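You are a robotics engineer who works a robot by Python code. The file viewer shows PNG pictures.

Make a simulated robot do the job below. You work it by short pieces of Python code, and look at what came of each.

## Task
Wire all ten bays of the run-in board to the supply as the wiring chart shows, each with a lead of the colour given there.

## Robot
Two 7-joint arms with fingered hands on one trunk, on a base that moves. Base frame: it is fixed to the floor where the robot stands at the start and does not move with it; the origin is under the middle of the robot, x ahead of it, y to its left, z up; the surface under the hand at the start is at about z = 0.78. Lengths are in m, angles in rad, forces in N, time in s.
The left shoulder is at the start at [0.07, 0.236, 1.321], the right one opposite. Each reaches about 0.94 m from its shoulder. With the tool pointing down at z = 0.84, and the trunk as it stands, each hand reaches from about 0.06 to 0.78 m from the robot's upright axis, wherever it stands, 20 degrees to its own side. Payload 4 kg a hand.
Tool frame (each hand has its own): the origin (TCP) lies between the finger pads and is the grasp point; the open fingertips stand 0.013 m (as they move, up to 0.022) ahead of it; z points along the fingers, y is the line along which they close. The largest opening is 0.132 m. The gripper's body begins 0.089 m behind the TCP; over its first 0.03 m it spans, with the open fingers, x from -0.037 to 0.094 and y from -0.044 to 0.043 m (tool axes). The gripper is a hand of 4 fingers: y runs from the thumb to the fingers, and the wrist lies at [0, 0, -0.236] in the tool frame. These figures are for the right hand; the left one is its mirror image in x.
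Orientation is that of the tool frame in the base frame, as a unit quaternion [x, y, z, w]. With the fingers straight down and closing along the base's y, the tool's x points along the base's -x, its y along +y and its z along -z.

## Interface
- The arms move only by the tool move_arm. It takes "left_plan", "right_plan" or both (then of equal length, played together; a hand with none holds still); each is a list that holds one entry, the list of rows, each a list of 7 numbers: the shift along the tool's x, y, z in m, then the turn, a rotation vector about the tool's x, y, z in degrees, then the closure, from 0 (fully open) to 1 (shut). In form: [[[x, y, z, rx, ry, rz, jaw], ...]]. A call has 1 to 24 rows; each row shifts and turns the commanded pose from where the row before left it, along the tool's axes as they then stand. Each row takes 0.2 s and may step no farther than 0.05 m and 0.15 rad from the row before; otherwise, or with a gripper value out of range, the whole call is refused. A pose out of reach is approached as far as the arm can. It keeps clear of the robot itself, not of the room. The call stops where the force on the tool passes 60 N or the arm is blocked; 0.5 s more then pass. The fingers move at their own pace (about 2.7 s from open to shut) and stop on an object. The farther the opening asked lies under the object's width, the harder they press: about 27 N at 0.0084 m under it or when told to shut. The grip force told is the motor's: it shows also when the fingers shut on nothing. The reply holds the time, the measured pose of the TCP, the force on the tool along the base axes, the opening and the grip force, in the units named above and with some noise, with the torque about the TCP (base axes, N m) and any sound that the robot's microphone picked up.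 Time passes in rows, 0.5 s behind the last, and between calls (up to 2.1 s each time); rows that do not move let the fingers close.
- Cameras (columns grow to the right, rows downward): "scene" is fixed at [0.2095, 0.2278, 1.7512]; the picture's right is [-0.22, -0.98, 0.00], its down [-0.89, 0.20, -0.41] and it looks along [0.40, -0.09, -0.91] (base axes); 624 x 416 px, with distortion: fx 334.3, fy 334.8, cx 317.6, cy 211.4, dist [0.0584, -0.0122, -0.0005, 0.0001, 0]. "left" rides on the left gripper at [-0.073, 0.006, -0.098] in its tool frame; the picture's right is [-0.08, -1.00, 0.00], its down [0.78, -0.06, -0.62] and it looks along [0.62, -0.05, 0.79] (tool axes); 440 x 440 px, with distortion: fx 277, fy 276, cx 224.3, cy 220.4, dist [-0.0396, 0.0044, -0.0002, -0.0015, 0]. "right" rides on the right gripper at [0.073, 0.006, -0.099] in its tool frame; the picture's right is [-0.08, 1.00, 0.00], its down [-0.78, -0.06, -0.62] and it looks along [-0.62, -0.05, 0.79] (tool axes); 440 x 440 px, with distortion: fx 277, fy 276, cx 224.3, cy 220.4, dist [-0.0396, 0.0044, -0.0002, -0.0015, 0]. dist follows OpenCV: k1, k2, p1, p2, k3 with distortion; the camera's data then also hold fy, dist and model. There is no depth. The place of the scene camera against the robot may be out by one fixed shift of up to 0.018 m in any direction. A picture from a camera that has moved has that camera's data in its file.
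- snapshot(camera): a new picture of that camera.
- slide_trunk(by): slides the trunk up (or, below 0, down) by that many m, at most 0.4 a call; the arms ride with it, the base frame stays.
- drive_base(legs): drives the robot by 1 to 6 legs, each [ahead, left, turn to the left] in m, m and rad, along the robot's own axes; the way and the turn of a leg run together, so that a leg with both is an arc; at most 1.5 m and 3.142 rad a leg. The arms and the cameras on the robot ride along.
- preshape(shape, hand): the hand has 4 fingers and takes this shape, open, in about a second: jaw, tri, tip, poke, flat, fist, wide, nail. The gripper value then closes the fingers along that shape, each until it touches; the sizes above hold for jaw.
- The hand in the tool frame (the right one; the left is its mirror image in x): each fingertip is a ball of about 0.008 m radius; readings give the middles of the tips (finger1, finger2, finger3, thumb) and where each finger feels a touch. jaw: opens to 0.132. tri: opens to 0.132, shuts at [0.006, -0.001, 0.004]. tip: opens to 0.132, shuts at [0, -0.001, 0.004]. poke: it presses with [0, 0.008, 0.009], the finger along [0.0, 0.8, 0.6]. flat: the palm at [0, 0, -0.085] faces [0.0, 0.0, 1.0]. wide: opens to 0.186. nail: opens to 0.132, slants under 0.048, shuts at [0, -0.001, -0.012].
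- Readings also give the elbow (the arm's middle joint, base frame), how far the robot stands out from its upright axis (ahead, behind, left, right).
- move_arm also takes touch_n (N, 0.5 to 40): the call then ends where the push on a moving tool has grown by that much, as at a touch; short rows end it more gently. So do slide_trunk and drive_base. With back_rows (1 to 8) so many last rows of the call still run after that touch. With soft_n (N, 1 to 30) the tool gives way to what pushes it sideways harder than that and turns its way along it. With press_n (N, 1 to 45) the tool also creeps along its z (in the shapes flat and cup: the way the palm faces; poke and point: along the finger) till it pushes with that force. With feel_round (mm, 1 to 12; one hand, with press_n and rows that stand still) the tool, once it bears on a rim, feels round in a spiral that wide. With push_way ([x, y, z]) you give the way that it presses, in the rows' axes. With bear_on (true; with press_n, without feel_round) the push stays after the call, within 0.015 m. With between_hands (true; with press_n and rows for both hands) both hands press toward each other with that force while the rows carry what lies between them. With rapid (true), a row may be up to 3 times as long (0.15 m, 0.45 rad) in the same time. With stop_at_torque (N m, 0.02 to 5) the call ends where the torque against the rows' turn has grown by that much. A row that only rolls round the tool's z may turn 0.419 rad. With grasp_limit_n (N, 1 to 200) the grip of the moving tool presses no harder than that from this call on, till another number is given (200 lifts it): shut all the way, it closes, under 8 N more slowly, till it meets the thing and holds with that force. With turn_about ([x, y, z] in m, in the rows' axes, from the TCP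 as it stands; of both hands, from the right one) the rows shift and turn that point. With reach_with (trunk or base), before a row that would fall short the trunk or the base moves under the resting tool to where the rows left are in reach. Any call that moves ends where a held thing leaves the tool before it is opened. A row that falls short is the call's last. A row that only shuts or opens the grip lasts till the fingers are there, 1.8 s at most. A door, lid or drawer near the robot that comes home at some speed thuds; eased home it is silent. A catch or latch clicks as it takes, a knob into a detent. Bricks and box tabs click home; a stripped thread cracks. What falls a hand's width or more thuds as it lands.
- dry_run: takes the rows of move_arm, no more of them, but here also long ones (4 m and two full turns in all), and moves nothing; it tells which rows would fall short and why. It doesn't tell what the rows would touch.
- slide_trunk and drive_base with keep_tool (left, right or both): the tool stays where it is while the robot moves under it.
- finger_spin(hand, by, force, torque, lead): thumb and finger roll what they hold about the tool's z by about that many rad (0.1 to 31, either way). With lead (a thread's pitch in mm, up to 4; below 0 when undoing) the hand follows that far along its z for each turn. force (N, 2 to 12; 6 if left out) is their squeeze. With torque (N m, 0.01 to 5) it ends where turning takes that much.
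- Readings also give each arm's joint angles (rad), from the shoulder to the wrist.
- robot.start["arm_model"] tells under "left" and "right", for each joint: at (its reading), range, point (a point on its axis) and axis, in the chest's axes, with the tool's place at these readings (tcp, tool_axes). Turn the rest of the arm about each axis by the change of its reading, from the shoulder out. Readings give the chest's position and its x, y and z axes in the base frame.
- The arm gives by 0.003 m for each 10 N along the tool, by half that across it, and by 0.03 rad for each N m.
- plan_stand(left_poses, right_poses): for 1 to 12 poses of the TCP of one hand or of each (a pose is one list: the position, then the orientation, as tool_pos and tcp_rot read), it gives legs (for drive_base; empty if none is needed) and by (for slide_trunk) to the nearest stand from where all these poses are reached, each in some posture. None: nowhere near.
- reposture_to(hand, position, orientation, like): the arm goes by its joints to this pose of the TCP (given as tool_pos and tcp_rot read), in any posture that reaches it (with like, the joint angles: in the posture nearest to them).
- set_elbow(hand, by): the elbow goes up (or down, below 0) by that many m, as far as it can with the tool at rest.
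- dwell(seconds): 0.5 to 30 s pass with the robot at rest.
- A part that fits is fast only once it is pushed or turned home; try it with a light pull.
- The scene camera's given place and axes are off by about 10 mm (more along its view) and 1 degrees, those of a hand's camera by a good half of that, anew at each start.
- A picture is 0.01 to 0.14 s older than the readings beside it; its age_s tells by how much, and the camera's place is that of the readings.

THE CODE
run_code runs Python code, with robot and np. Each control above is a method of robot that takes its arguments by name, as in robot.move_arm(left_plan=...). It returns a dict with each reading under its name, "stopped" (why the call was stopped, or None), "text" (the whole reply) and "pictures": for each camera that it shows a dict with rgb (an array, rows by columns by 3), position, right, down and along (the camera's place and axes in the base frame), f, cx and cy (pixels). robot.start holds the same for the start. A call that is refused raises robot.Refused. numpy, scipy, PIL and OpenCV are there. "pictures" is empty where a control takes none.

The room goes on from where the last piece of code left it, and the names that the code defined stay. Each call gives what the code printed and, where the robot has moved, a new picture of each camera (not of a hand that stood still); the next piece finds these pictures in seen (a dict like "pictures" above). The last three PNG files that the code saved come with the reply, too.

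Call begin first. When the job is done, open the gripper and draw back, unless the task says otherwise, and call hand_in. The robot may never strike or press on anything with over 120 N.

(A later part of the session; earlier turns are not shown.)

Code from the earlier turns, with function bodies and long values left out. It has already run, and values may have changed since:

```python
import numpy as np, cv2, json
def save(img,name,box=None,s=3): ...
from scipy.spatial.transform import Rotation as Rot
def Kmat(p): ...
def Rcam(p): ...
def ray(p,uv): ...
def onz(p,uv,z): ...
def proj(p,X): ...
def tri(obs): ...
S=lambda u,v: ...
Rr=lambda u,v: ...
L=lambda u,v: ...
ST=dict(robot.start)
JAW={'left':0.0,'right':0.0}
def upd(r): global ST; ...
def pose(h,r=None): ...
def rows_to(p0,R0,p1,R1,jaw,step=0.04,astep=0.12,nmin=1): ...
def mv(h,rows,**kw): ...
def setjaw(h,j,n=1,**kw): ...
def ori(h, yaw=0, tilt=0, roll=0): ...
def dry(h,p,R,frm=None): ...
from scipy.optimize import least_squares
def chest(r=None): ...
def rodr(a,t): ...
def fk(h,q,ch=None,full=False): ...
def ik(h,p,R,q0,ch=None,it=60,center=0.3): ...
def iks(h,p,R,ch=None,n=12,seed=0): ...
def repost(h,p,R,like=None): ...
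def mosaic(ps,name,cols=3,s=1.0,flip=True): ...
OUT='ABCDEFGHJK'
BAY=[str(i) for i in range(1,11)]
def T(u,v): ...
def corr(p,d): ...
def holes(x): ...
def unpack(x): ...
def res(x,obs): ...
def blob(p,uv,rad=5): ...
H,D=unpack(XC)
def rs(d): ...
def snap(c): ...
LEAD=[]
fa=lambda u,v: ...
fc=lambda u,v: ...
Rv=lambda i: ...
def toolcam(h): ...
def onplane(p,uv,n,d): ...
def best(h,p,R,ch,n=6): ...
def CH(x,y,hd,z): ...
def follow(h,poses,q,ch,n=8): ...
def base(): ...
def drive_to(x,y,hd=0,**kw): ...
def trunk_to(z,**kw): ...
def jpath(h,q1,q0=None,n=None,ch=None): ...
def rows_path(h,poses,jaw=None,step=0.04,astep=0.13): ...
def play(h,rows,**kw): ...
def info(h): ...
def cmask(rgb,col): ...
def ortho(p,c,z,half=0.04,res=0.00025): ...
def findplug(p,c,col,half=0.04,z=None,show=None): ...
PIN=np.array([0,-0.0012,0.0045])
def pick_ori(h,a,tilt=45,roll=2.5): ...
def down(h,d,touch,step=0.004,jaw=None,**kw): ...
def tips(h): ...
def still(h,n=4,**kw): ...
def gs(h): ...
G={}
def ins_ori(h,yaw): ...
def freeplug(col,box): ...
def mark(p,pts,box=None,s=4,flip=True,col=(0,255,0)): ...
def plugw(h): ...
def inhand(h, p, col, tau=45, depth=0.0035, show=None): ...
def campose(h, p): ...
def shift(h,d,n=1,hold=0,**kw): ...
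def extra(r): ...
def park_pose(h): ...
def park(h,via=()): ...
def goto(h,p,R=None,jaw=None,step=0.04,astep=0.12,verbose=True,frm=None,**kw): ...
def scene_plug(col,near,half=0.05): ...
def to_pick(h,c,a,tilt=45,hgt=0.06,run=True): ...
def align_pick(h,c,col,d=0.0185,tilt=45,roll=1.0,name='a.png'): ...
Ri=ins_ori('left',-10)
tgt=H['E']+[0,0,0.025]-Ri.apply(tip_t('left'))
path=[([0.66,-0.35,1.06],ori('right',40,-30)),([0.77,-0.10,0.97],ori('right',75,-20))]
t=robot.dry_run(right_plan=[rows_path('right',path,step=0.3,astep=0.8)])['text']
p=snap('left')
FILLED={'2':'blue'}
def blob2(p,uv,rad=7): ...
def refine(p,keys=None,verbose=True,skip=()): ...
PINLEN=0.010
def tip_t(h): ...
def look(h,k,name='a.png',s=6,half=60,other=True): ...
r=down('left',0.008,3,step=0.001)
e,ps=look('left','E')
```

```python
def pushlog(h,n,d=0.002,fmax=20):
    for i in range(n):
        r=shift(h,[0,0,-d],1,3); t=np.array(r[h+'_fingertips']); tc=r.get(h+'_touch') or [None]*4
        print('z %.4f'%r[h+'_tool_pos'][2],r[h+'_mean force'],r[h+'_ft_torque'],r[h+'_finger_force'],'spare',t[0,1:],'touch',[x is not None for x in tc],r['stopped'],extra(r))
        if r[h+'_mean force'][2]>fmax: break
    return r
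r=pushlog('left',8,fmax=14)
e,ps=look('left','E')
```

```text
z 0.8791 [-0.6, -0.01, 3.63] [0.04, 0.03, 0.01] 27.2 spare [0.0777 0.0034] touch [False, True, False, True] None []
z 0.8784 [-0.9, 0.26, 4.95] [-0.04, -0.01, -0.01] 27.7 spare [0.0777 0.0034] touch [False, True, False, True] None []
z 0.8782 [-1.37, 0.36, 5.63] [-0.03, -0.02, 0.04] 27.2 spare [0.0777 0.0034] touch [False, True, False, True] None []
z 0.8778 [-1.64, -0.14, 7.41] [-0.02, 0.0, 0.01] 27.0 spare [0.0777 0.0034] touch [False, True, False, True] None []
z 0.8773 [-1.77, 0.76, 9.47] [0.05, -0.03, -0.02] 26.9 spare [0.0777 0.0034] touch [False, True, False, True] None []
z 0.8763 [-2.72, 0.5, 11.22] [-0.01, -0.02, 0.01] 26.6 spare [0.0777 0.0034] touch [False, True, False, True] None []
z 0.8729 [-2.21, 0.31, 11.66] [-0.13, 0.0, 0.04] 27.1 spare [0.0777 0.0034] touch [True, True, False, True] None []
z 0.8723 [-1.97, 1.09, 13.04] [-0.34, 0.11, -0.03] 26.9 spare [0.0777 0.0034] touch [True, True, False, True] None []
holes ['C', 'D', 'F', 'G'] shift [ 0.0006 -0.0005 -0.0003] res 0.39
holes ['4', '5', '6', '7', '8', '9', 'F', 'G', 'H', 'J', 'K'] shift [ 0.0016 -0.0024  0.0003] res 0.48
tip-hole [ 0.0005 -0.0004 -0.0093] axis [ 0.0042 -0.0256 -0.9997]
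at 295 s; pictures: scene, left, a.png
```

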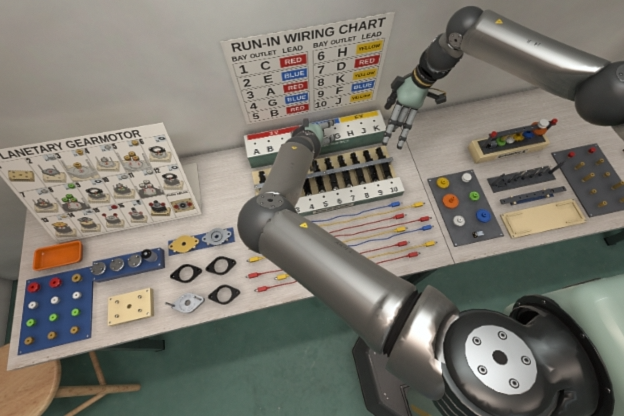

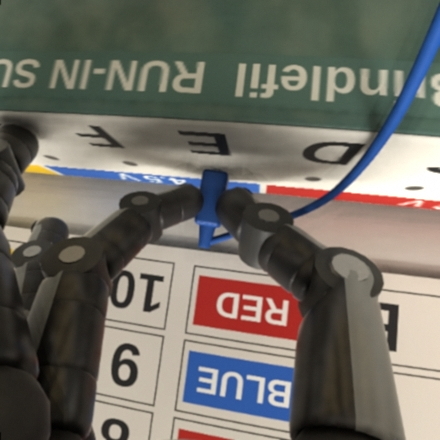

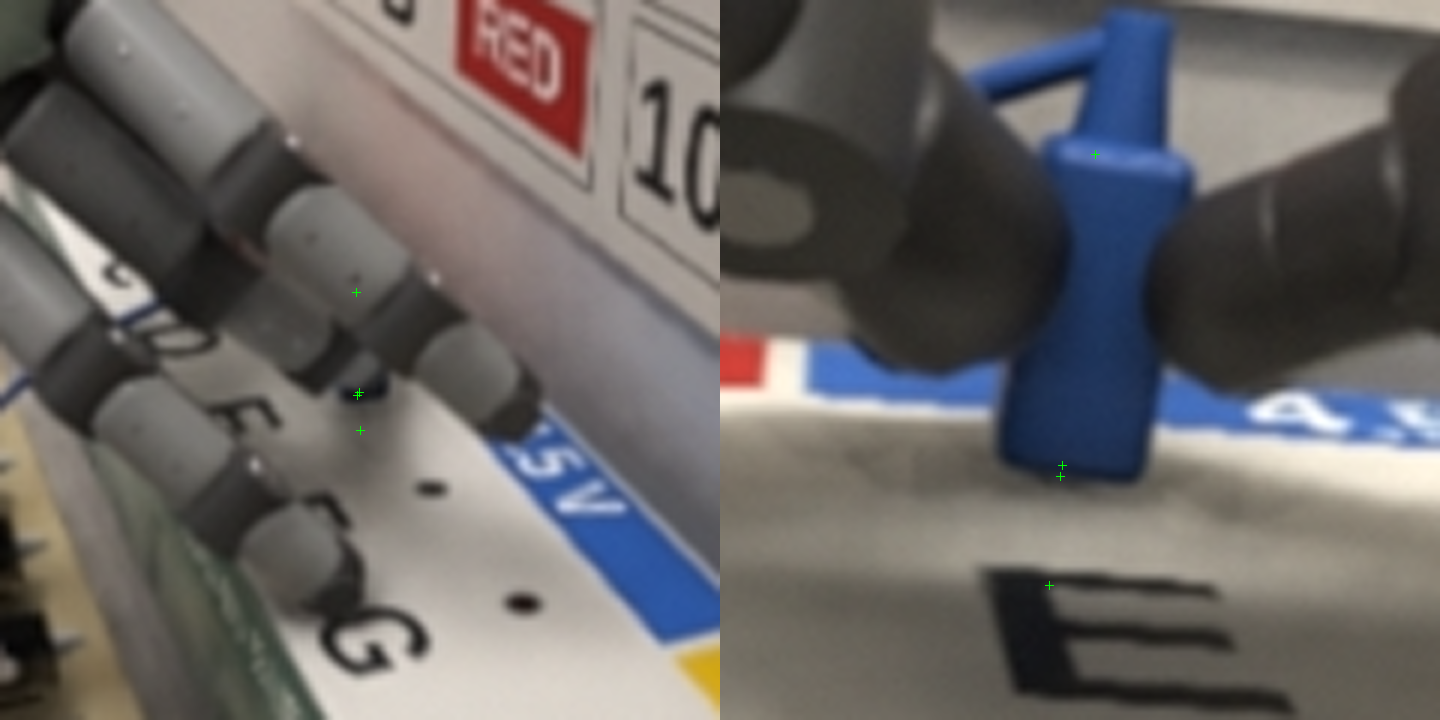

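```python
def rollup(h,deg,n=2,dz=0):
    p0,R0=pose(h); yv=R0.apply([0,1,0]); ax=np.cross(yv,[0,0,1]); ax/=np.linalg.norm(ax)
    R1=Rot.from_rotvec(ax*np.radians(deg))*R0; p1=p0+R0.apply(PIN)-R1.apply(PIN)+[0,0,dz]
    return mv(h,rows_to(p0,R0,p1,R1,JAW[h],nmin=n)+[[0,0,0,0,0,0,JAW[h]]]*3)
r=rollup('left',2.5,3); print(r['left_tool_pos'],r['left_mean force'],r['left_ft_torque'],r.get('left_touch'))
e,ps=look('left','E','b.png')
r=pushlog('left',5,fmax=18)
e,ps=look('left','E')
```

```text
[0.8459, 0.1247, 0.8715] [-3.32, 1.83, 13.1] [-0.01, 0.0, 0.0] [None, [-0.0003, 0.0073, 0.0052], None, [-0.0003, -0.0049, 0.003]]
holes ['C', 'D', 'F', 'G'] shift [ 0.0004 -0.0009 -0.0001] res 0.37
holes ['4', '5', '6', '7', '8', '9', 'F', 'G', 'H', 'J', 'K'] shift [ 0.0016 -0.0024  0.0003] res 0.44
tip-hole [-0.     -0.0006 -0.0105] axis [-0.0058 -0.0533 -0.9986]
z 0.8712 [-4.61, 1.55, 15.02] [-0.03, 0.0, 0.0] 27.0 spare [0.0777 0.0034] touch [False, True, False, True] None []
z 0.8707 [-5.67, 1.72, 16.99] [-0.06, -0.03, -0.01] 26.7 spare [0.0777 0.0034] touch [True, True, False, True] None []
z 0.8704 [-6.15, 2.21, 20.09] [-0.04, -0.02, 0.0] 27.5 spare [0.0777 0.0034] touch [True, True, False, True] None []
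holes ['C', 'D', 'F', 'G'] shift [0.0019 0.0006 0.0007] res 0.41
holes ['4', '5', '6', '7', '8', '9', 'F', 'G', 'H', 'J', 'K'] shift [ 0.0013 -0.0017  0.001 ] res 0.40
tip-hole [ 0.0003 -0.0001 -0.0114] axis [ 0.0001 -0.0576 -0.9983]
at 299 s; pictures: scene, b.png, a.png
```

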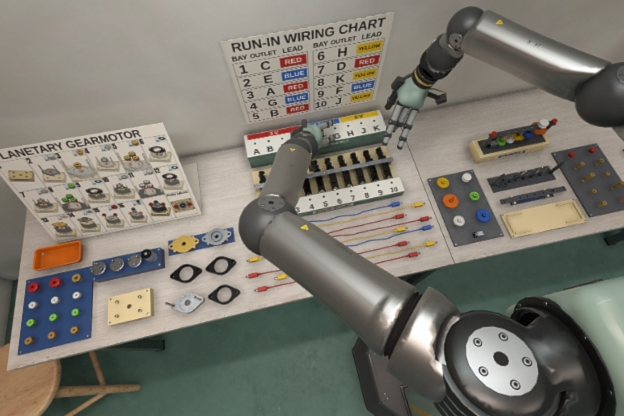

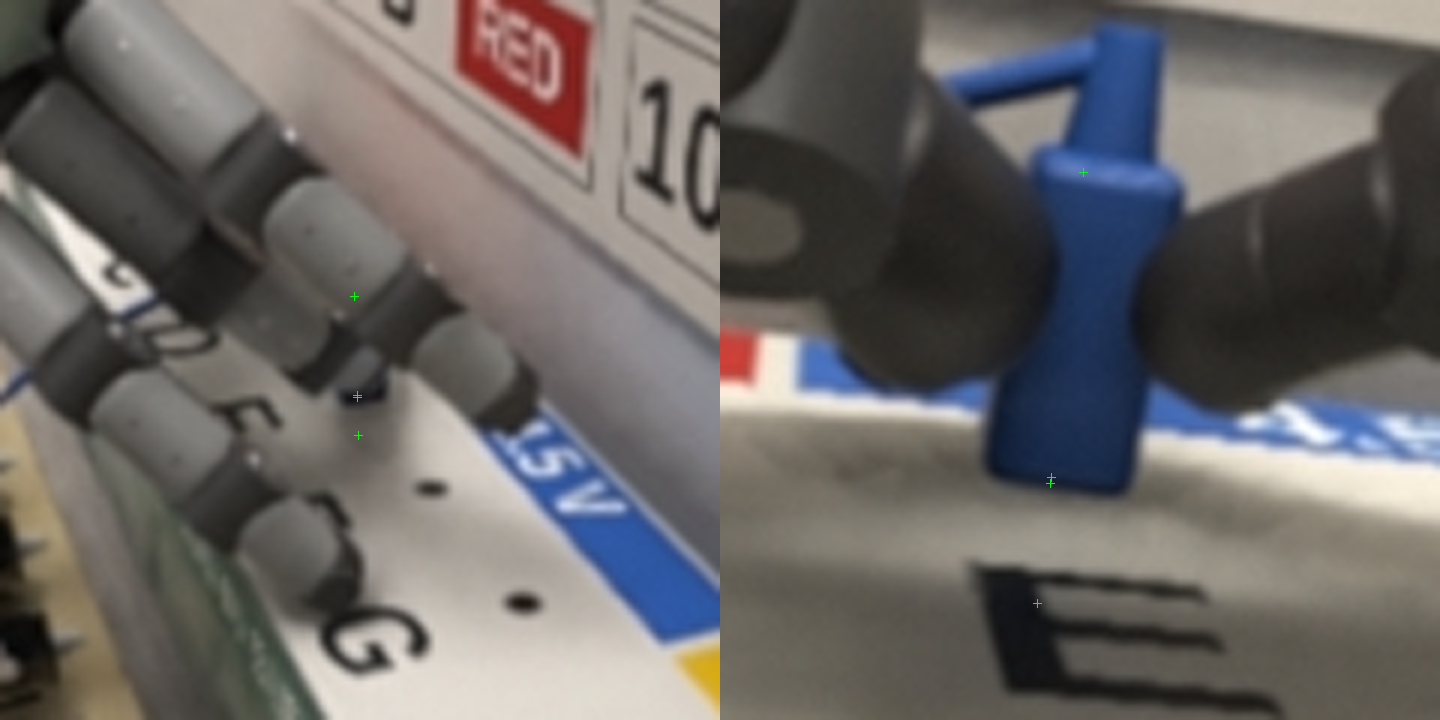

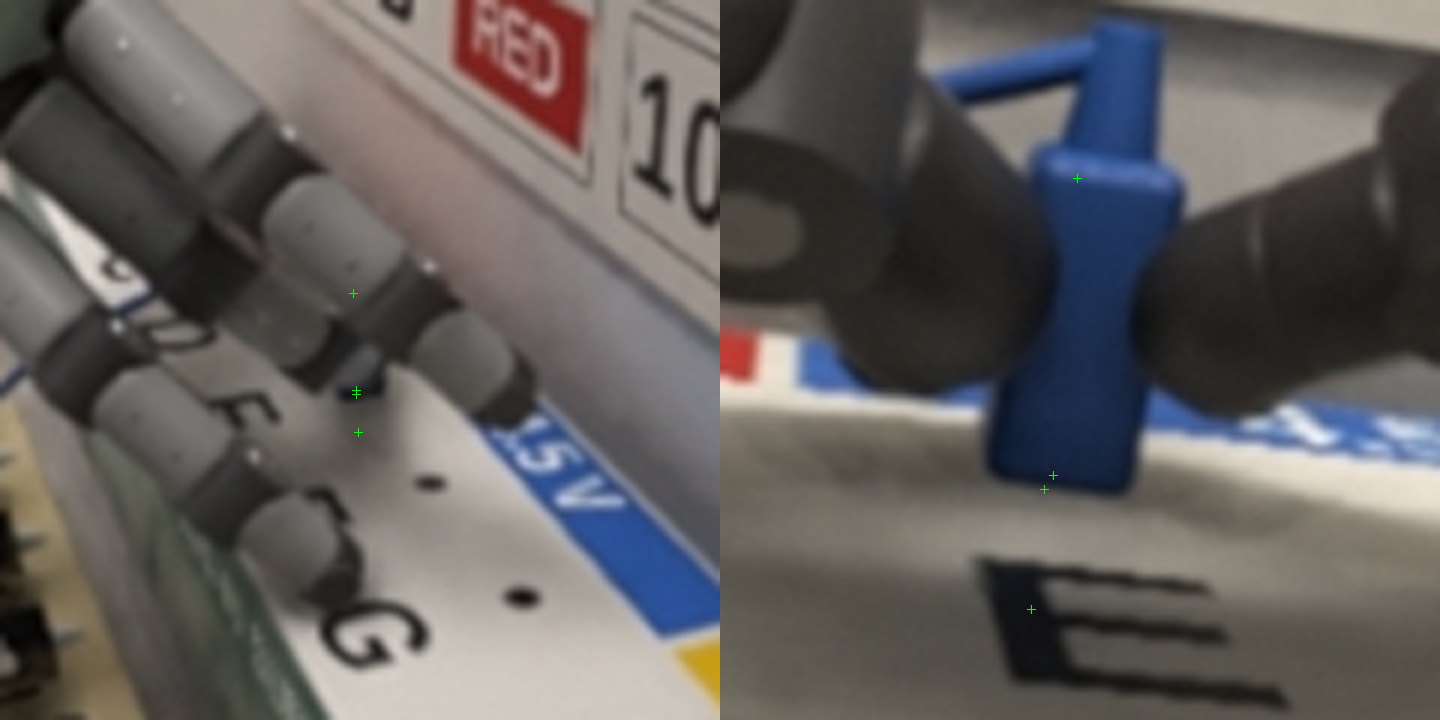

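```python
def toforce(h,target,tol=1.0,nmax=10,k=1.7,lat=True):
    F=still(h,3); log=[]
    for i in range(nmax):
        if abs(F[2]-target)<tol: break
        dz=np.clip((F[2]-target)/k*0.001*0.7,-0.004,0.005); dl=np.clip(F[:2]*0.0001,-0.0004,0.0004)*lat
        r=shift(h,[dl[0],dl[1],dz],1,3); F=np.array(r[h+'_mean force']); log.append((round(r[h+'_tool_pos'][2],4),round(F[2],1)))
    print('toforce',target,log,F); return F
toforce('left',0); toforce('left',-3,0.8,5,k=2.5,lat=False)
e,ps=look('left','E','b.png')
toforce('left',2,1.5)
r=setjaw('left',0.85,4); gs('left')
r=mv('left',[[0,0,-0.008,0,0,0,0.85]]*4); info('left')
FILLED['E']='blue'
e,ps=look('left','E')
```

```text
toforce 0 [(0.8708, np.float64(13.9)), (0.8712, np.float64(6.8)), (0.8726, np.float64(2.3)), (0.8726, np.float64(2.0)), (0.8727, np.float64(0.4))] [1.3  2.37 0.37]
toforce -3 [(0.8729, np.float64(-0.9)), (0.8729, np.float64(-1.2)), (0.873, np.float64(-2.6))] [ 2.25  1.74 -2.56]
holes ['C', 'D', 'F', 'G'] shift [-0.     -0.      0.0002] res 0.40
holes ['4', '5', '6', '7', '8', '9', 'F', 'G', 'H', 'J', 'K'] shift [ 0.0014 -0.0014 -0.0001] res 0.36
tip-hole [-0.0012 -0.0007 -0.0098] axis [-0.017  -0.0507 -0.9986]
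toforce 2 [(0.8723, np.float64(-0.5)), (0.8719, np.float64(2.3))] [-0.41  0.2   2.34]
312.4 [-0.0228  0.1036 -0.0119  0.0003  0.0181  0.0057  0.0233  0.1014 -0.0116 -0.0011 -0.02    0.0025] 0.1 0.0208 [None, [-0.0004, 0.007, 0.0049], None, [-0.0005, -0.0056, 0.0044]]
left [0.8222, 0.131, 0.8937] q [1.33, 0.853, -1.887, 1.365, -0.274, -0.227, 0.271] el [0.3867, 0.3024, 1.2647] F [0.5, -0.7, 0.4] w 0.0208 grip 0.1
holes ['C', 'D', 'F', 'G', 'H'] shift [0.0009 0.0003 0.0007] res 0.11
holes ['4', '5', '6', '7', '8', '9', 'F', 'G', 'H', 'J', 'K'] shift [ 0.001  -0.0015  0.0006] res 0.32
tip-hole [-0.0231  0.0055  0.012 ] axis [-0.0128 -0.0506 -0.9986]
at 314 s; pictures: scene, left, b.png, a.png
```

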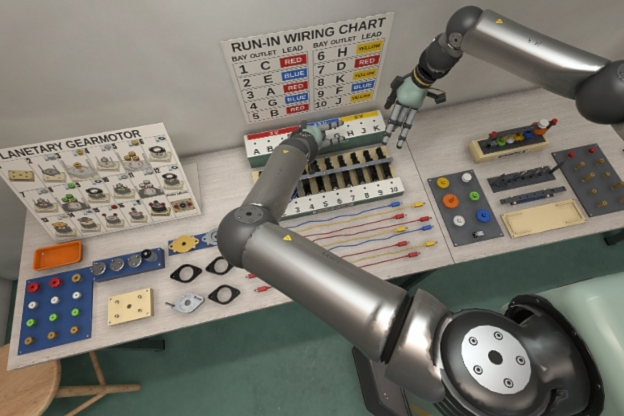

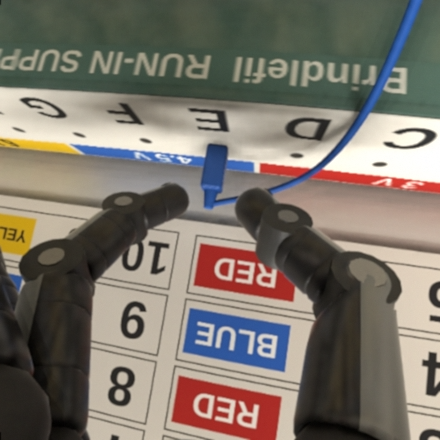

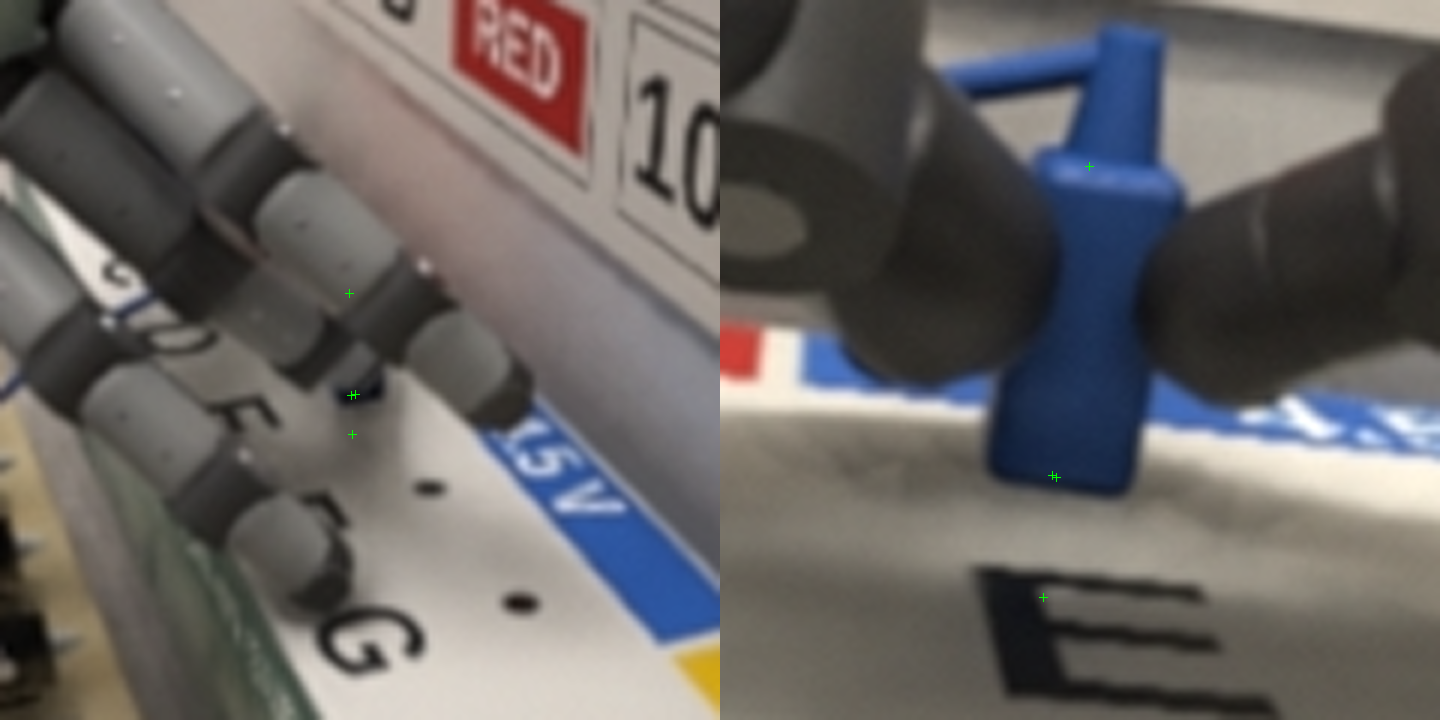

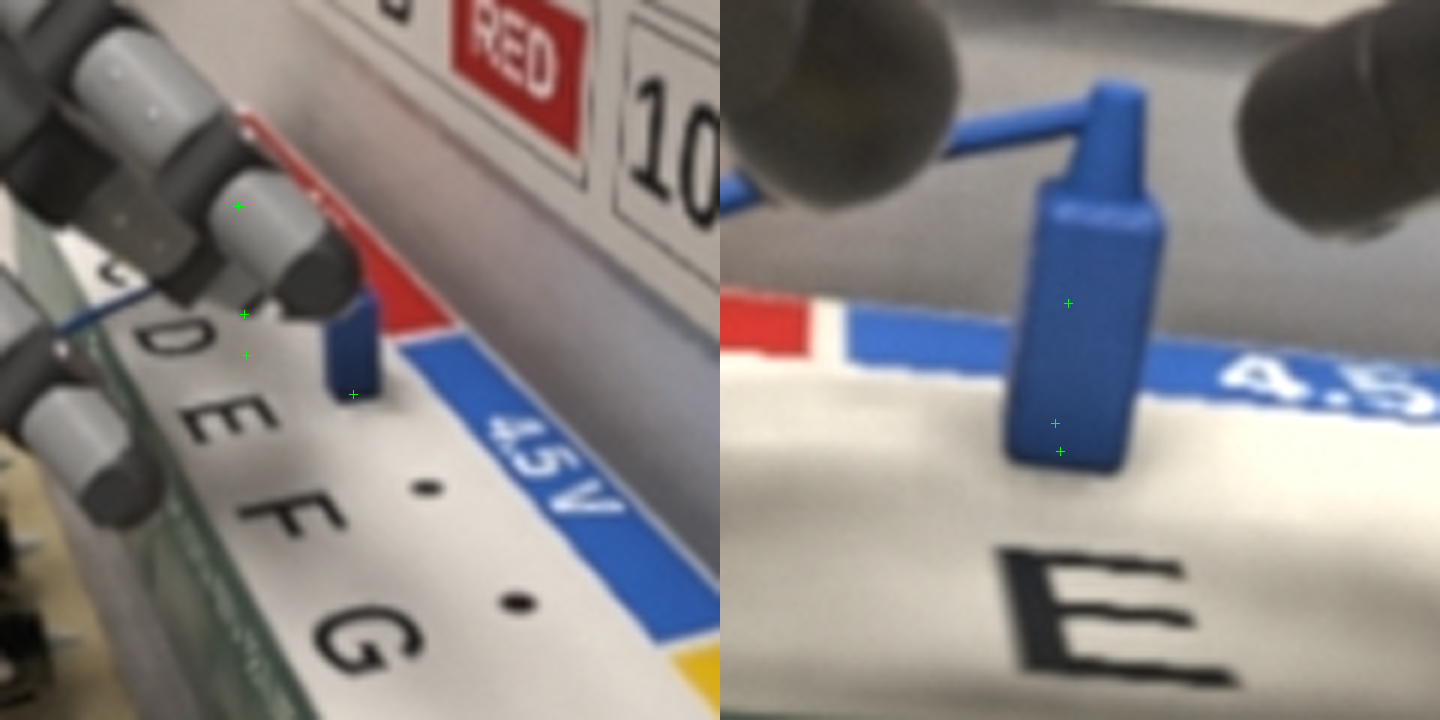

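```python
p,R=pose('left'); play('left',rows_path('left',[(p+[-0.04,0.005,0.06],R),([0.68,0.14,1.03],R)],step=0.025))
p,R=pose('right'); park('right',[(p+[-0.06,-0.08,0.06],R)])
play('left',rows_path('left',[([0.56,0.22,0.98],ori('left',-10,-25))]))
sc=snap('scene'); pv=snap('left')
play('left',rows_path('left',[([0.585,0.262,0.875],ori('left',-10,-45))],step=0.02)); info('left')
def seat(p,k,s=8,half=40):
    p,ks=refine(p,BAY if k in BAY else list(OUT),verbose=False); u=p['position']-H[k]; u[2]=0; u/=np.linalg.norm(u); v=np.cross([0,0,1],u)
    cc=proj(p,H[k]+[0,0,0.012])[0]; x0,y0=[int(np.clip(x-half,0,440-2*half)) for x in cc]
    return mark(p,[H[k],H[k]+u*0.0055,H[k]+[0,0,0.025]+u*0.0055,H[k]+[0,0,0.035]],(x0,y0,x0+2*half,y0+2*half),s)
save(seat(snap('left'),'2'),'a.png',None,1); save(pv['rgb'][::-1,::-1].copy(),'b.png',None,2)
```

```text
right [0.5447, -0.539, 1.0793] q [1.391, 1.564, -1.328, 2.435, -1.194, -0.41, 0.792] el [0.1797, -0.7549, 1.3324] F [-0.2, 0.1, 0.1] w 0.0588 grip 0.2
left [0.5876, 0.2601, 0.8763] q [1.213, 1.491, -2.054, 1.915, 0.052, -0.293, -0.105] el [0.1951, 0.4049, 1.2969] F [0.0, 0.1, 0.6] w 0.0208 grip 0.2
at 323 s; pictures: scene, right, left, a.png, b.png
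```

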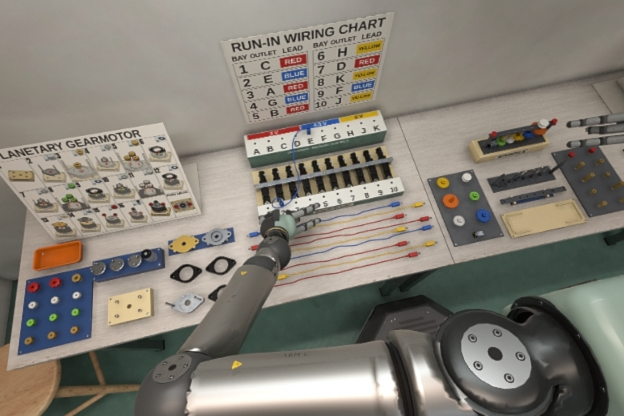

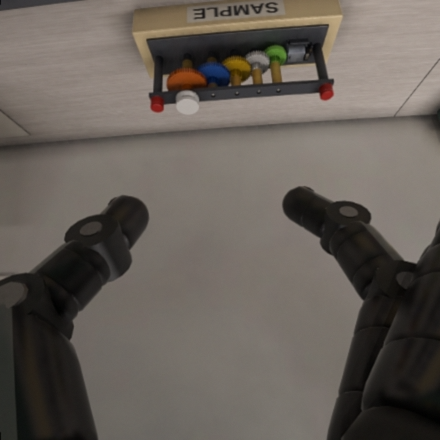

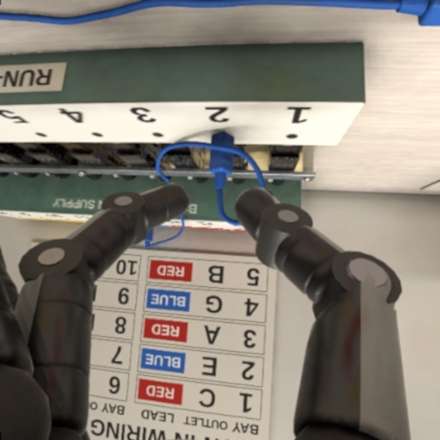

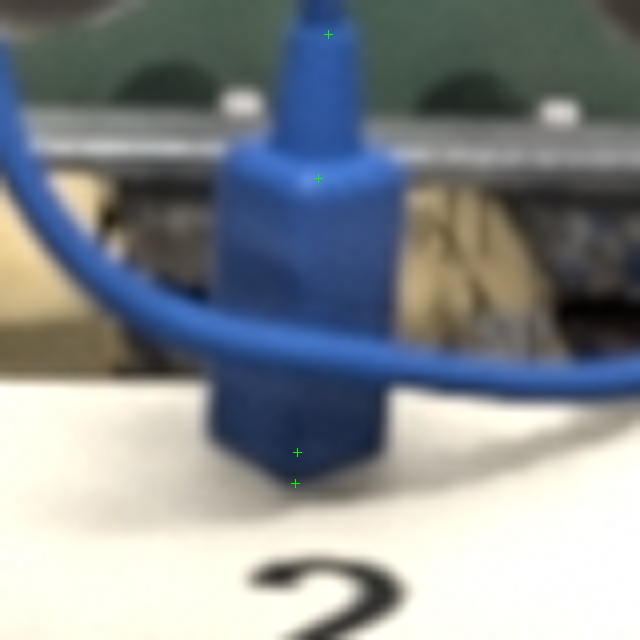

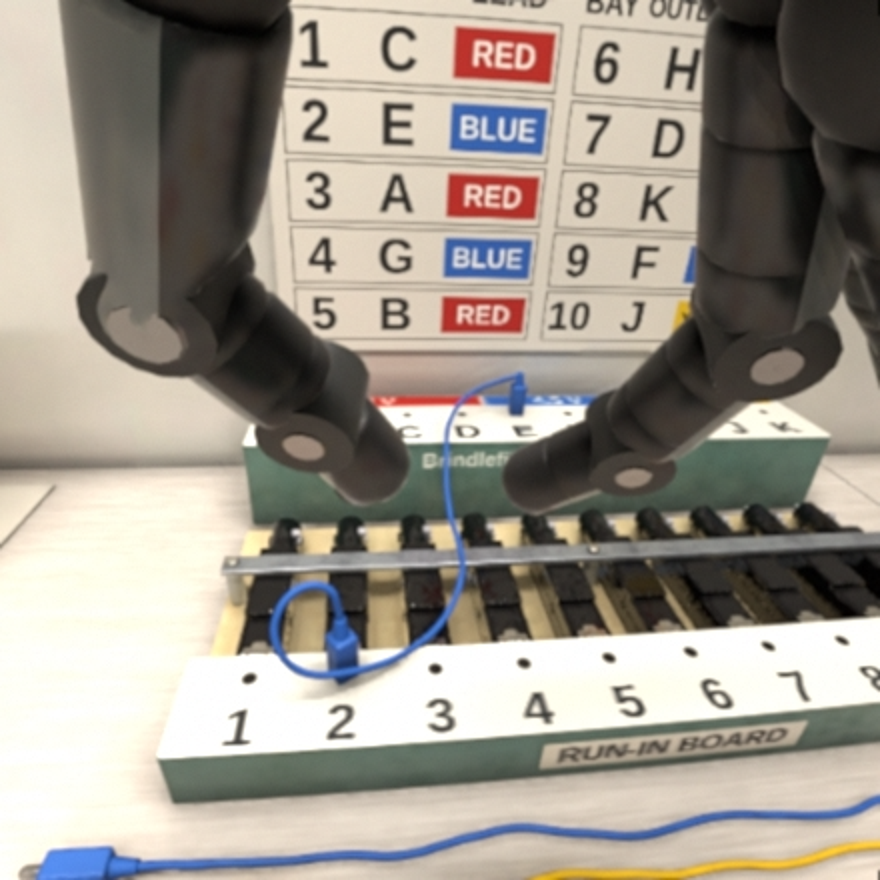

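```python
p,R=pose('left'); park('left',[(p+[-0.04,0.0,0.07],R)])
def choose_stand(h,c,a,tilt=45,x=0.07,hds=(0,)):
    s=1 if h=='left' else -1; Rk=pick_ori(h,a,tilt,2.0); out=[]
    for hd in hds:
      for dy in (0.5,0.55,0.6,0.65,0.7,0.75):
        ch=CH(x,c[1]-s*dy,s*hd,ST['chest position'][2]); ms=[]
        for z in (0.795,0.86):
            q,e,mg=ik(h,np.r_[c[:2],z],Rk,[0.0,0.9,-0.3,1.4,-0.95,-1.4,-1.8],ch,center=0.2); ms.append(mg if e<0.002 else -e)
        out.append((round(min(ms),2),round(c[1]-s*dy,3),s*hd,round(q[3],2)))
    print(out); return max([o for o in out if o[3]>0.75] or out)
c=LEAD[8][1]; a=np.array([0,1.,0])
m,y,hd,_=choose_stand('left',c,a)
drive_to(0.07,y,hd)
setjaw('left',0.85)
ok=to_pick('left',c,a)
```

```text
left [0.5471, 0.1809, 1.0799] q [1.597, 1.524, -1.522, 2.447, -1.23, -0.424, 0.846] el [0.1899, 0.4077, 1.3316] F [-0.1, 0.2, -1.0] w 0.0208 grip 0.1
[(np.float64(0.11), np.float64(-0.145), 0, np.float64(2.03)), (np.float64(0.21), np.float64(-0.195), 0, np.float64(1.96)), (np.float64(0.32), np.float64(-0.245), 0, np.float64(1.88)), (np.float64(0.41), np.float64(-0.295), 0, np.float64(1.77)), (np.float64(0.24), np.float64(-0.345), 0, np.float64(1.61)), (np.float64(0.45), np.float64(-0.395), 0, np.float64(1.51))]
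base [0.0726, -0.3934, -0.001] None
[ 0.04  1.34 -0.59  1.51 -0.99 -0.98 -1.64] 0.0 0.48
every row is in reach
[[0.56, -0.0, 1.06], [0.57, 0.03, 1.03], [0.58, 0.08, 1.0], [0.57, 0.12, 0.98], [0.55, 0.18, 0.98], [0.52, 0.23, 0.93], [0.47, 0.28, 0.89], [0.41, 0.34, 0.84]]
left [0.4036, 0.3381, 0.8423] q [1.236, 1.4, -2.018, 1.553, -0.956, -0.819, -1.356] el [0.2173, 0.1763, 1.2852] F [-1.3, 0.8, 0.6] w 0.0208 grip 0.0
at 331 s; pictures: scene, right, left
```

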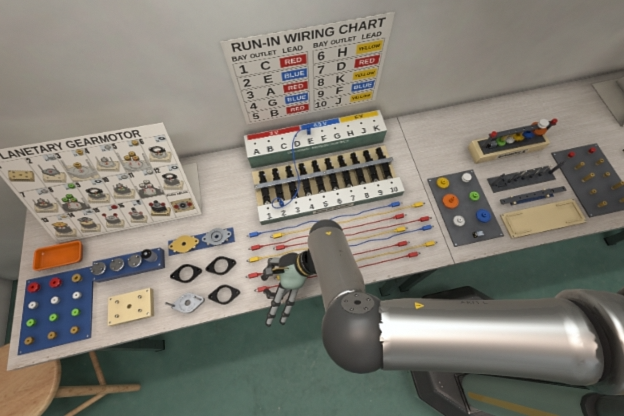

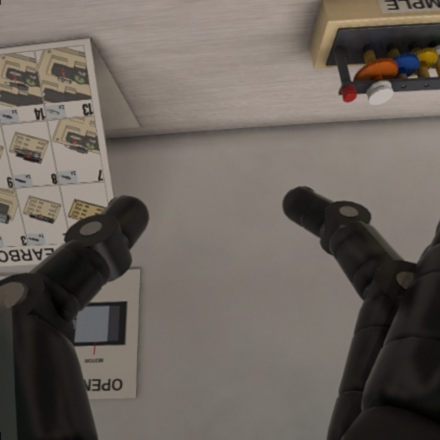

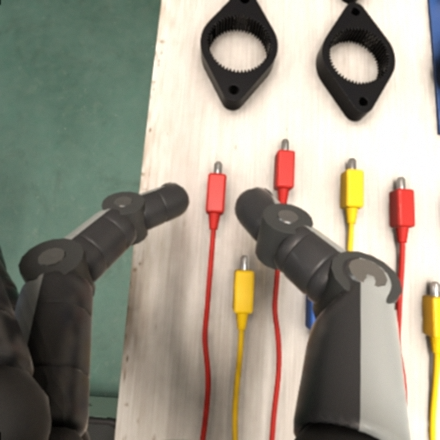

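```python
def pick_ori(h,a,tilt=45,roll=2.5):
    yaw=np.degrees(np.arctan2(-a[1],-a[0]))
    R=ori(h,yaw,tilt); yv=R.apply([0,1,0]); ax=np.cross(yv,[0,0,1]); ax/=np.linalg.norm(ax)
    R=Rot.from_rotvec(ax*np.radians(roll))*R
    s=np.sign(np.cross([0,0,1],yv)@a)
    return Rot.from_euler('z',-s*0.035)*R
print(pick_ori('left',np.array([0,1.,0])).inv().apply([0,1,0]),pick_ori('right',np.array([0,-1.,0])).inv().apply([0,-1,0]))
def touchdown(h,press=5.0):
    F0=still(h,3)
    r=down(h,0.02,2.5,step=0.002); t=tips(h); print('touch',r['stopped'] is not None,'tips z',t[:,2],'touch',ST.get(h+'_touch'))
    return r
def pinch(h,press=5.0):
    setjaw(h,0.885,2)
    for i in range(5):
        r=shift(h,[0,0,-0.0012],1,3); F=r[h+'_mean force']
        if F[2]>press-0.8: break
    print('pressed',F,tips(h)[:,2],ST.get(h+'_touch'))
    r=setjaw(h,1.0,3,grasp_limit_n=5); upd(robot.dwell(seconds=0.5)); gs(h); print(ST[h+'_mean force'],tips(h)[:,2])
def lift(h,col):
    p0=snap(h)
    r=down(h,-0.03,None,step=0.006); 
    if r['stopped']: print(r['stopped'])
    for lim in (12,200): setjaw(h,1.0,4,grasp_limit_n=lim)
    gs(h); p=snap(h); G[h]=inhand(h,p,col,depth=0.0045)
    save(np.hstack([p0['rgb'][125:285,135:295],p['rgb'][125:285,135:295]]),'b.png',None,4)
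c,a=align_pick('left',c,'red',d=0.020,roll=0.5)
touchdown('left'); pinch('left'); lift('left','red')
```

```text
[-0.7078 -0.035   0.7056] [ 0.7078 -0.035   0.7056]
plug [0.405 0.36  0.788] [0.0006 1.     0.    ] 0.0117
plug [0.4053 0.3604 0.788 ] [-0.0008  1.      0.    ] 0.0116
plug [0.4057 0.3607 0.788 ] [0.0056 1.     0.    ] 0.0118 rest [-0.0004 -0.0004  0.    ]
touch True tips z [0.8203 0.7908 0.7875 0.7937] touch [None, [-0.0004, 0.007, 0.0049], None, [-0.0005, -0.0056, 0.0044]]
pressed [-0.12, 0.97, 5.09] [0.8178 0.7889 0.7853 0.7913] [None, None, None, [0.0055, -0.0196, 0.014]]
341.4 [-0.0236  0.0871 -0.0013  0.      0.0106  0.0062  0.0228  0.0865 -0.0002  0.     -0.0151  0.0042] 5.1 0.0062 [None, [-0.0007, 0.005, 0.0056], None, [0.0026, -0.0121, 0.0094]]
[2.05, 0.96, 5.64] [0.8132 0.7912 0.7796 0.7926]
345.0 [-0.0238  0.0779  0.0032 -0.0003  0.011   0.0056  0.0227  0.0797  0.0026  0.     -0.0129  0.0033] 12.0 0.0061 [None, [-0.0004, 0.0065, 0.0053], None, [-0.0006, -0.0057, 0.0038]]
inhand front 0.0180 lat 0.0001 slope -0.046 width 0.0114
at 345 s; pictures: scene, left, a.png, b.png
```

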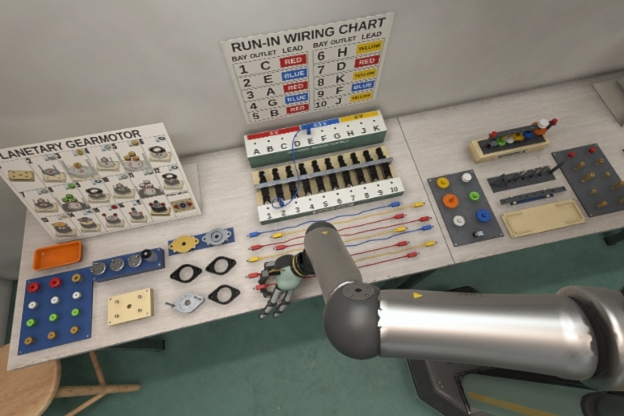

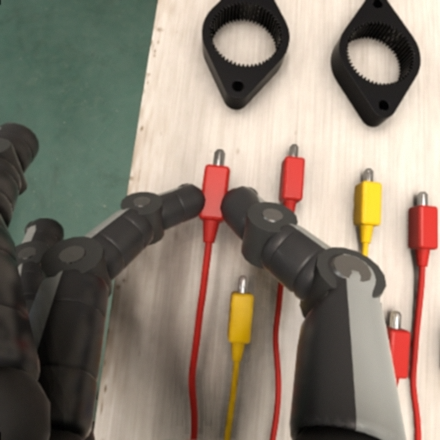

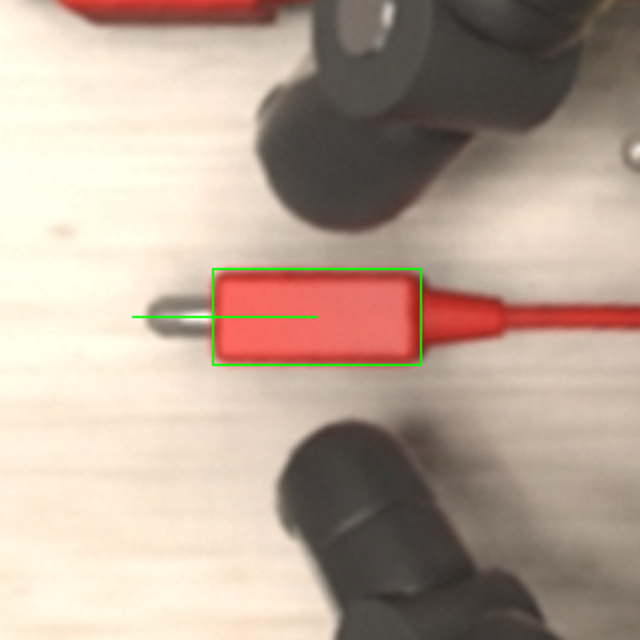

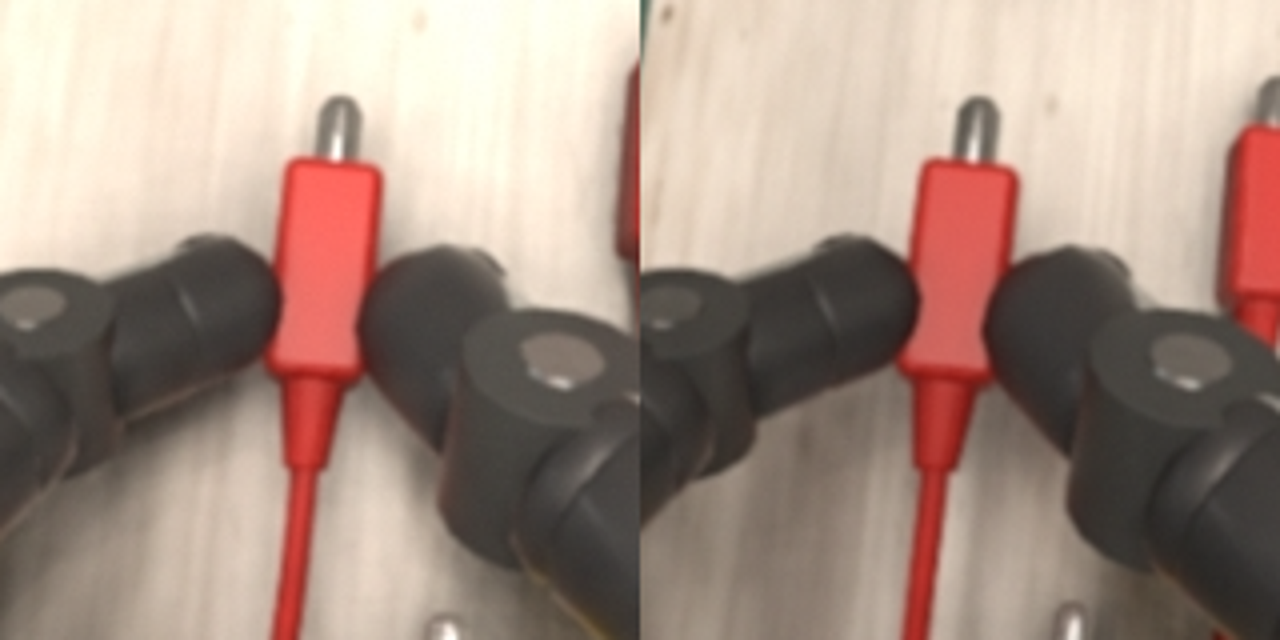

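```python
def run_path(h,path,step=0.025,astep=0.1,force=False):
    t=robot.dry_run(**{h+'_plan':[rows_path(h,path,step=0.3,astep=0.8)]})['text']
    if not t.startswith('every'):
        print(t)
        if not force: return False
    r=play(h,rows_path(h,path,step=step,astep=astep)); info(h); return r['stopped'] is None
def over(h,k,R,hgt): return H[k]+[0,0,hgt]-R.apply(tip_t(h))
Ri=ins_ori('left',-25); p,R=pose('left')
path=[(p+[0.02,-0.03,0.06],R),([0.49,0.26,0.95],ori('left',-75,15)),([0.56,0.19,0.96],ori('left',-50,-20)),(over('left','5',Ri,0.07),Ri),(over('left','5',Ri,0.025),Ri)]
if run_path('left',path):
    G['left']=inhand('left',snap('left'),'red',depth=0.0048)
    e,ps=look('left','5',other=False)
```

```text
left [0.6274, 0.1254, 0.8735] q [0.969, 1.407, -1.674, 1.424, -0.129, 0.328, -0.267] el [0.2084, 0.1768, 1.2804] F [-0.1, -1.1, 0.5] w 0.006 grip 12.7
inhand front 0.0182 lat 0.0002 slope -0.043 width 0.0119
holes ['4', '5', '6', '7', '8'] shift [ 0.0012 -0.0007  0.0009] res 0.31
tip-hole [-0.003  -0.0007  0.0242] axis [ 0.0022 -0.0088 -1.    ]
at 351 s; pictures: scene, left, a.png
```

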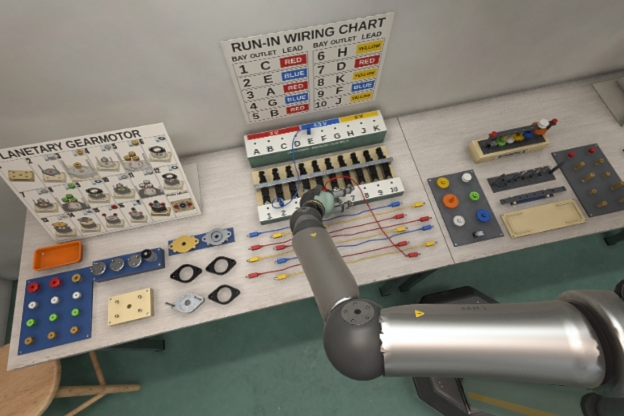

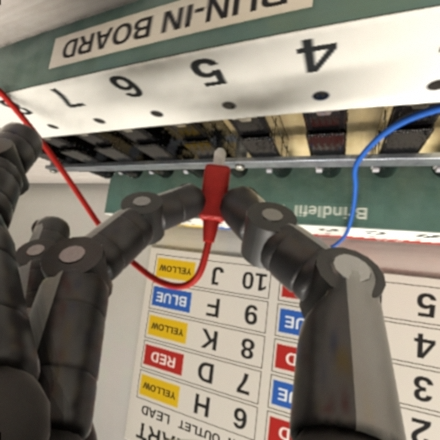

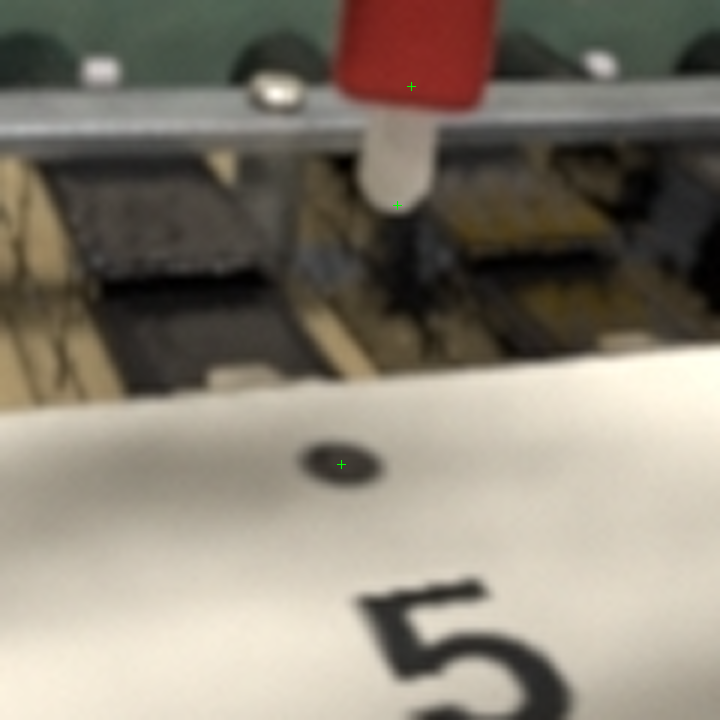

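```python
def enter(h,k,other=False):
    e,ps=look(h,k,None,other=False)
    if e[2]>0.012:
        shift(h,-e+[0,0,0.009],4,2); e,ps=look(h,k,None,other=False)
    shift(h,-e+[0,0,0.004],2,2); e,ps=look(h,k,'b.png',other=other)
    for i in range(2):
        if np.linalg.norm(e[:2])<0.0008: break
        shift(h,[-e[0]*0.8,-e[1]*0.8,0],1,2); e,ps=look(h,k,'b.png',other=other)
    r=down(h,0.009,3,step=0.001); print('touch',r['stopped'] is not None,still(h),ST.get(h+'_touch'))
    e,ps=look(h,k,'a.png',other=other); return e
e=enter('left','5')
```

```text
holes ['4', '5', '6', '7', '8'] shift [ 0.0012 -0.0007  0.0009] res 0.32
tip-hole [-0.003  -0.0007  0.0242] axis [ 0.0022 -0.0088 -1.    ]
holes ['4', '5', '6', '7'] shift [ 0.0003 -0.0005  0.0006] res 0.51
tip-hole [0.0008 0.0007 0.0087] axis [ 0.0032 -0.0087 -1.    ]
holes ['4', '5', '6', '7'] shift [ 0.0013 -0.0008  0.0002] res 0.38
tip-hole [0.0007 0.0001 0.0049] axis [ 0.0024 -0.0082 -1.    ]
touch True [-0.48 -0.33  0.36] [None, [0.0002, 0.0058, 0.0048], None, [-0.0001, -0.0055, 0.0037]]
holes ['6', '7'] shift [ 0.0002 -0.0009  0.0005] res 0.35
tip-hole [ 0.0007  0.0004 -0.0018] axis [ 0.0005 -0.0101 -0.9999]
at 357 s; pictures: scene, left, b.png, a.png
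```

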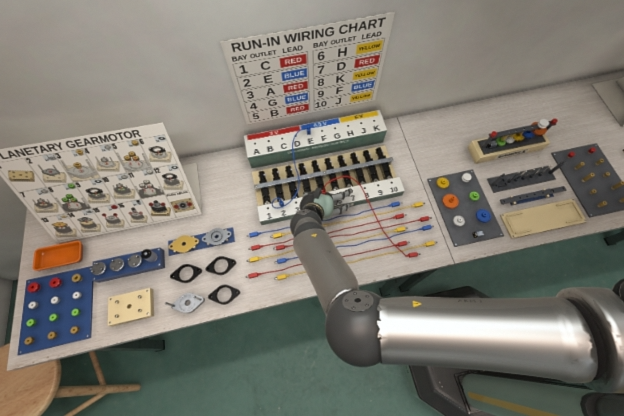

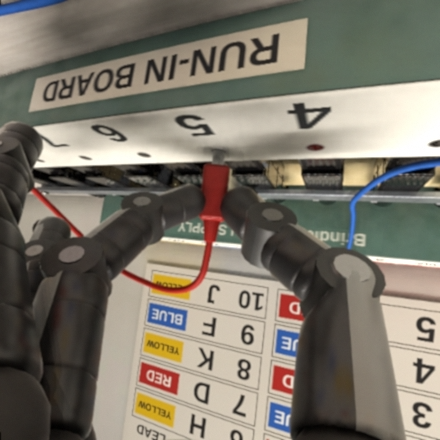

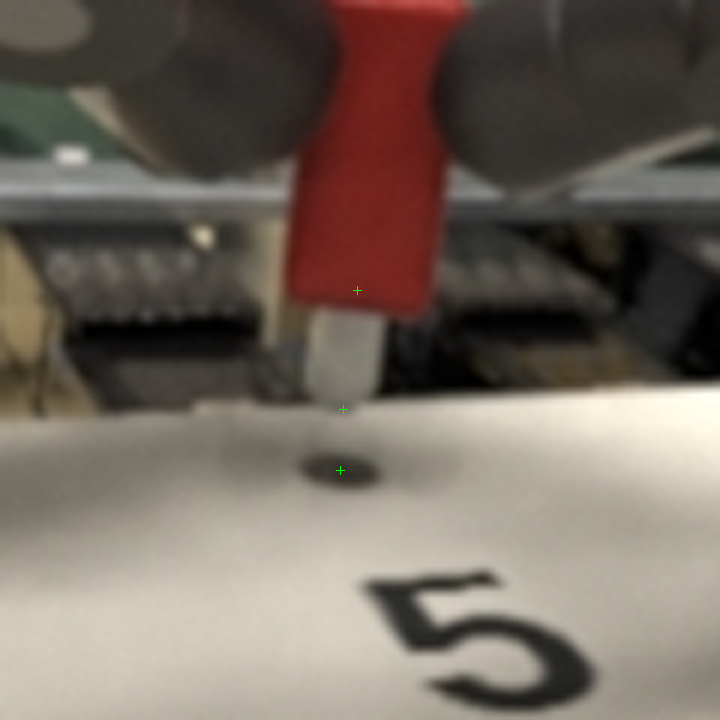

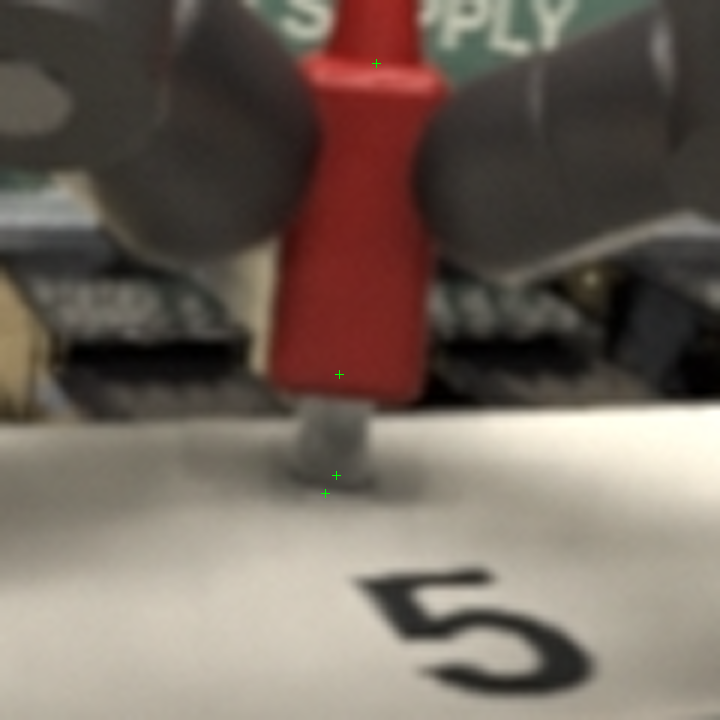

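```python
def pushhome(h,k,fmax=18,d=0.0025):
    z0=pose(h)[0][2]; rolled=0; log=[]
    for i in range(16):
        r=shift(h,[0,0,-d],1,3); F=np.array(r[h+'_mean force']); z=r[h+'_tool_pos'][2]; tc=r.get(h+'_touch') or [None]*4
        sp=tc[0] is not None or tc[2] is not None; tq=np.linalg.norm(r[h+'_ft_torque'][:2])
        log.append('%.1f:%.0f/%.0f%s'%((z0-z)*1000,F[2],np.linalg.norm(F[:2]),'s%.2f'%tq if sp else ''))
        if r['stopped'] or extra(r): print(r['stopped'],extra(r))
        if r['stopped'] or r[h+'_finger_force']<5: break
        if sp and tq>0.12 and rolled<4.5:
            rollup(h,1.6,2); rolled+=1.6; log.append('roll'); F=np.array(ST[h+'_mean force'])
        if F[2]>fmax or z0-z>0.0125: break
    print(' '.join(log)); e,ps=look(h,k,'b.png',other=False); return e
e=pushhome('left','5')
```

```text
1.4:4/1 1.7:5/1 3.9:9/2 4.5:10/2 7.6:9/2 8.7:12/3 9.1:16/5 11.1:20/6
holes ['4'] shift [ 0.0002 -0.0005  0.0008] res 0.05
tip-hole [ 0.0001  0.0006 -0.0111] axis [ 0.012  -0.0085 -0.9999]
at 365 s; pictures: scene, left, b.png
```

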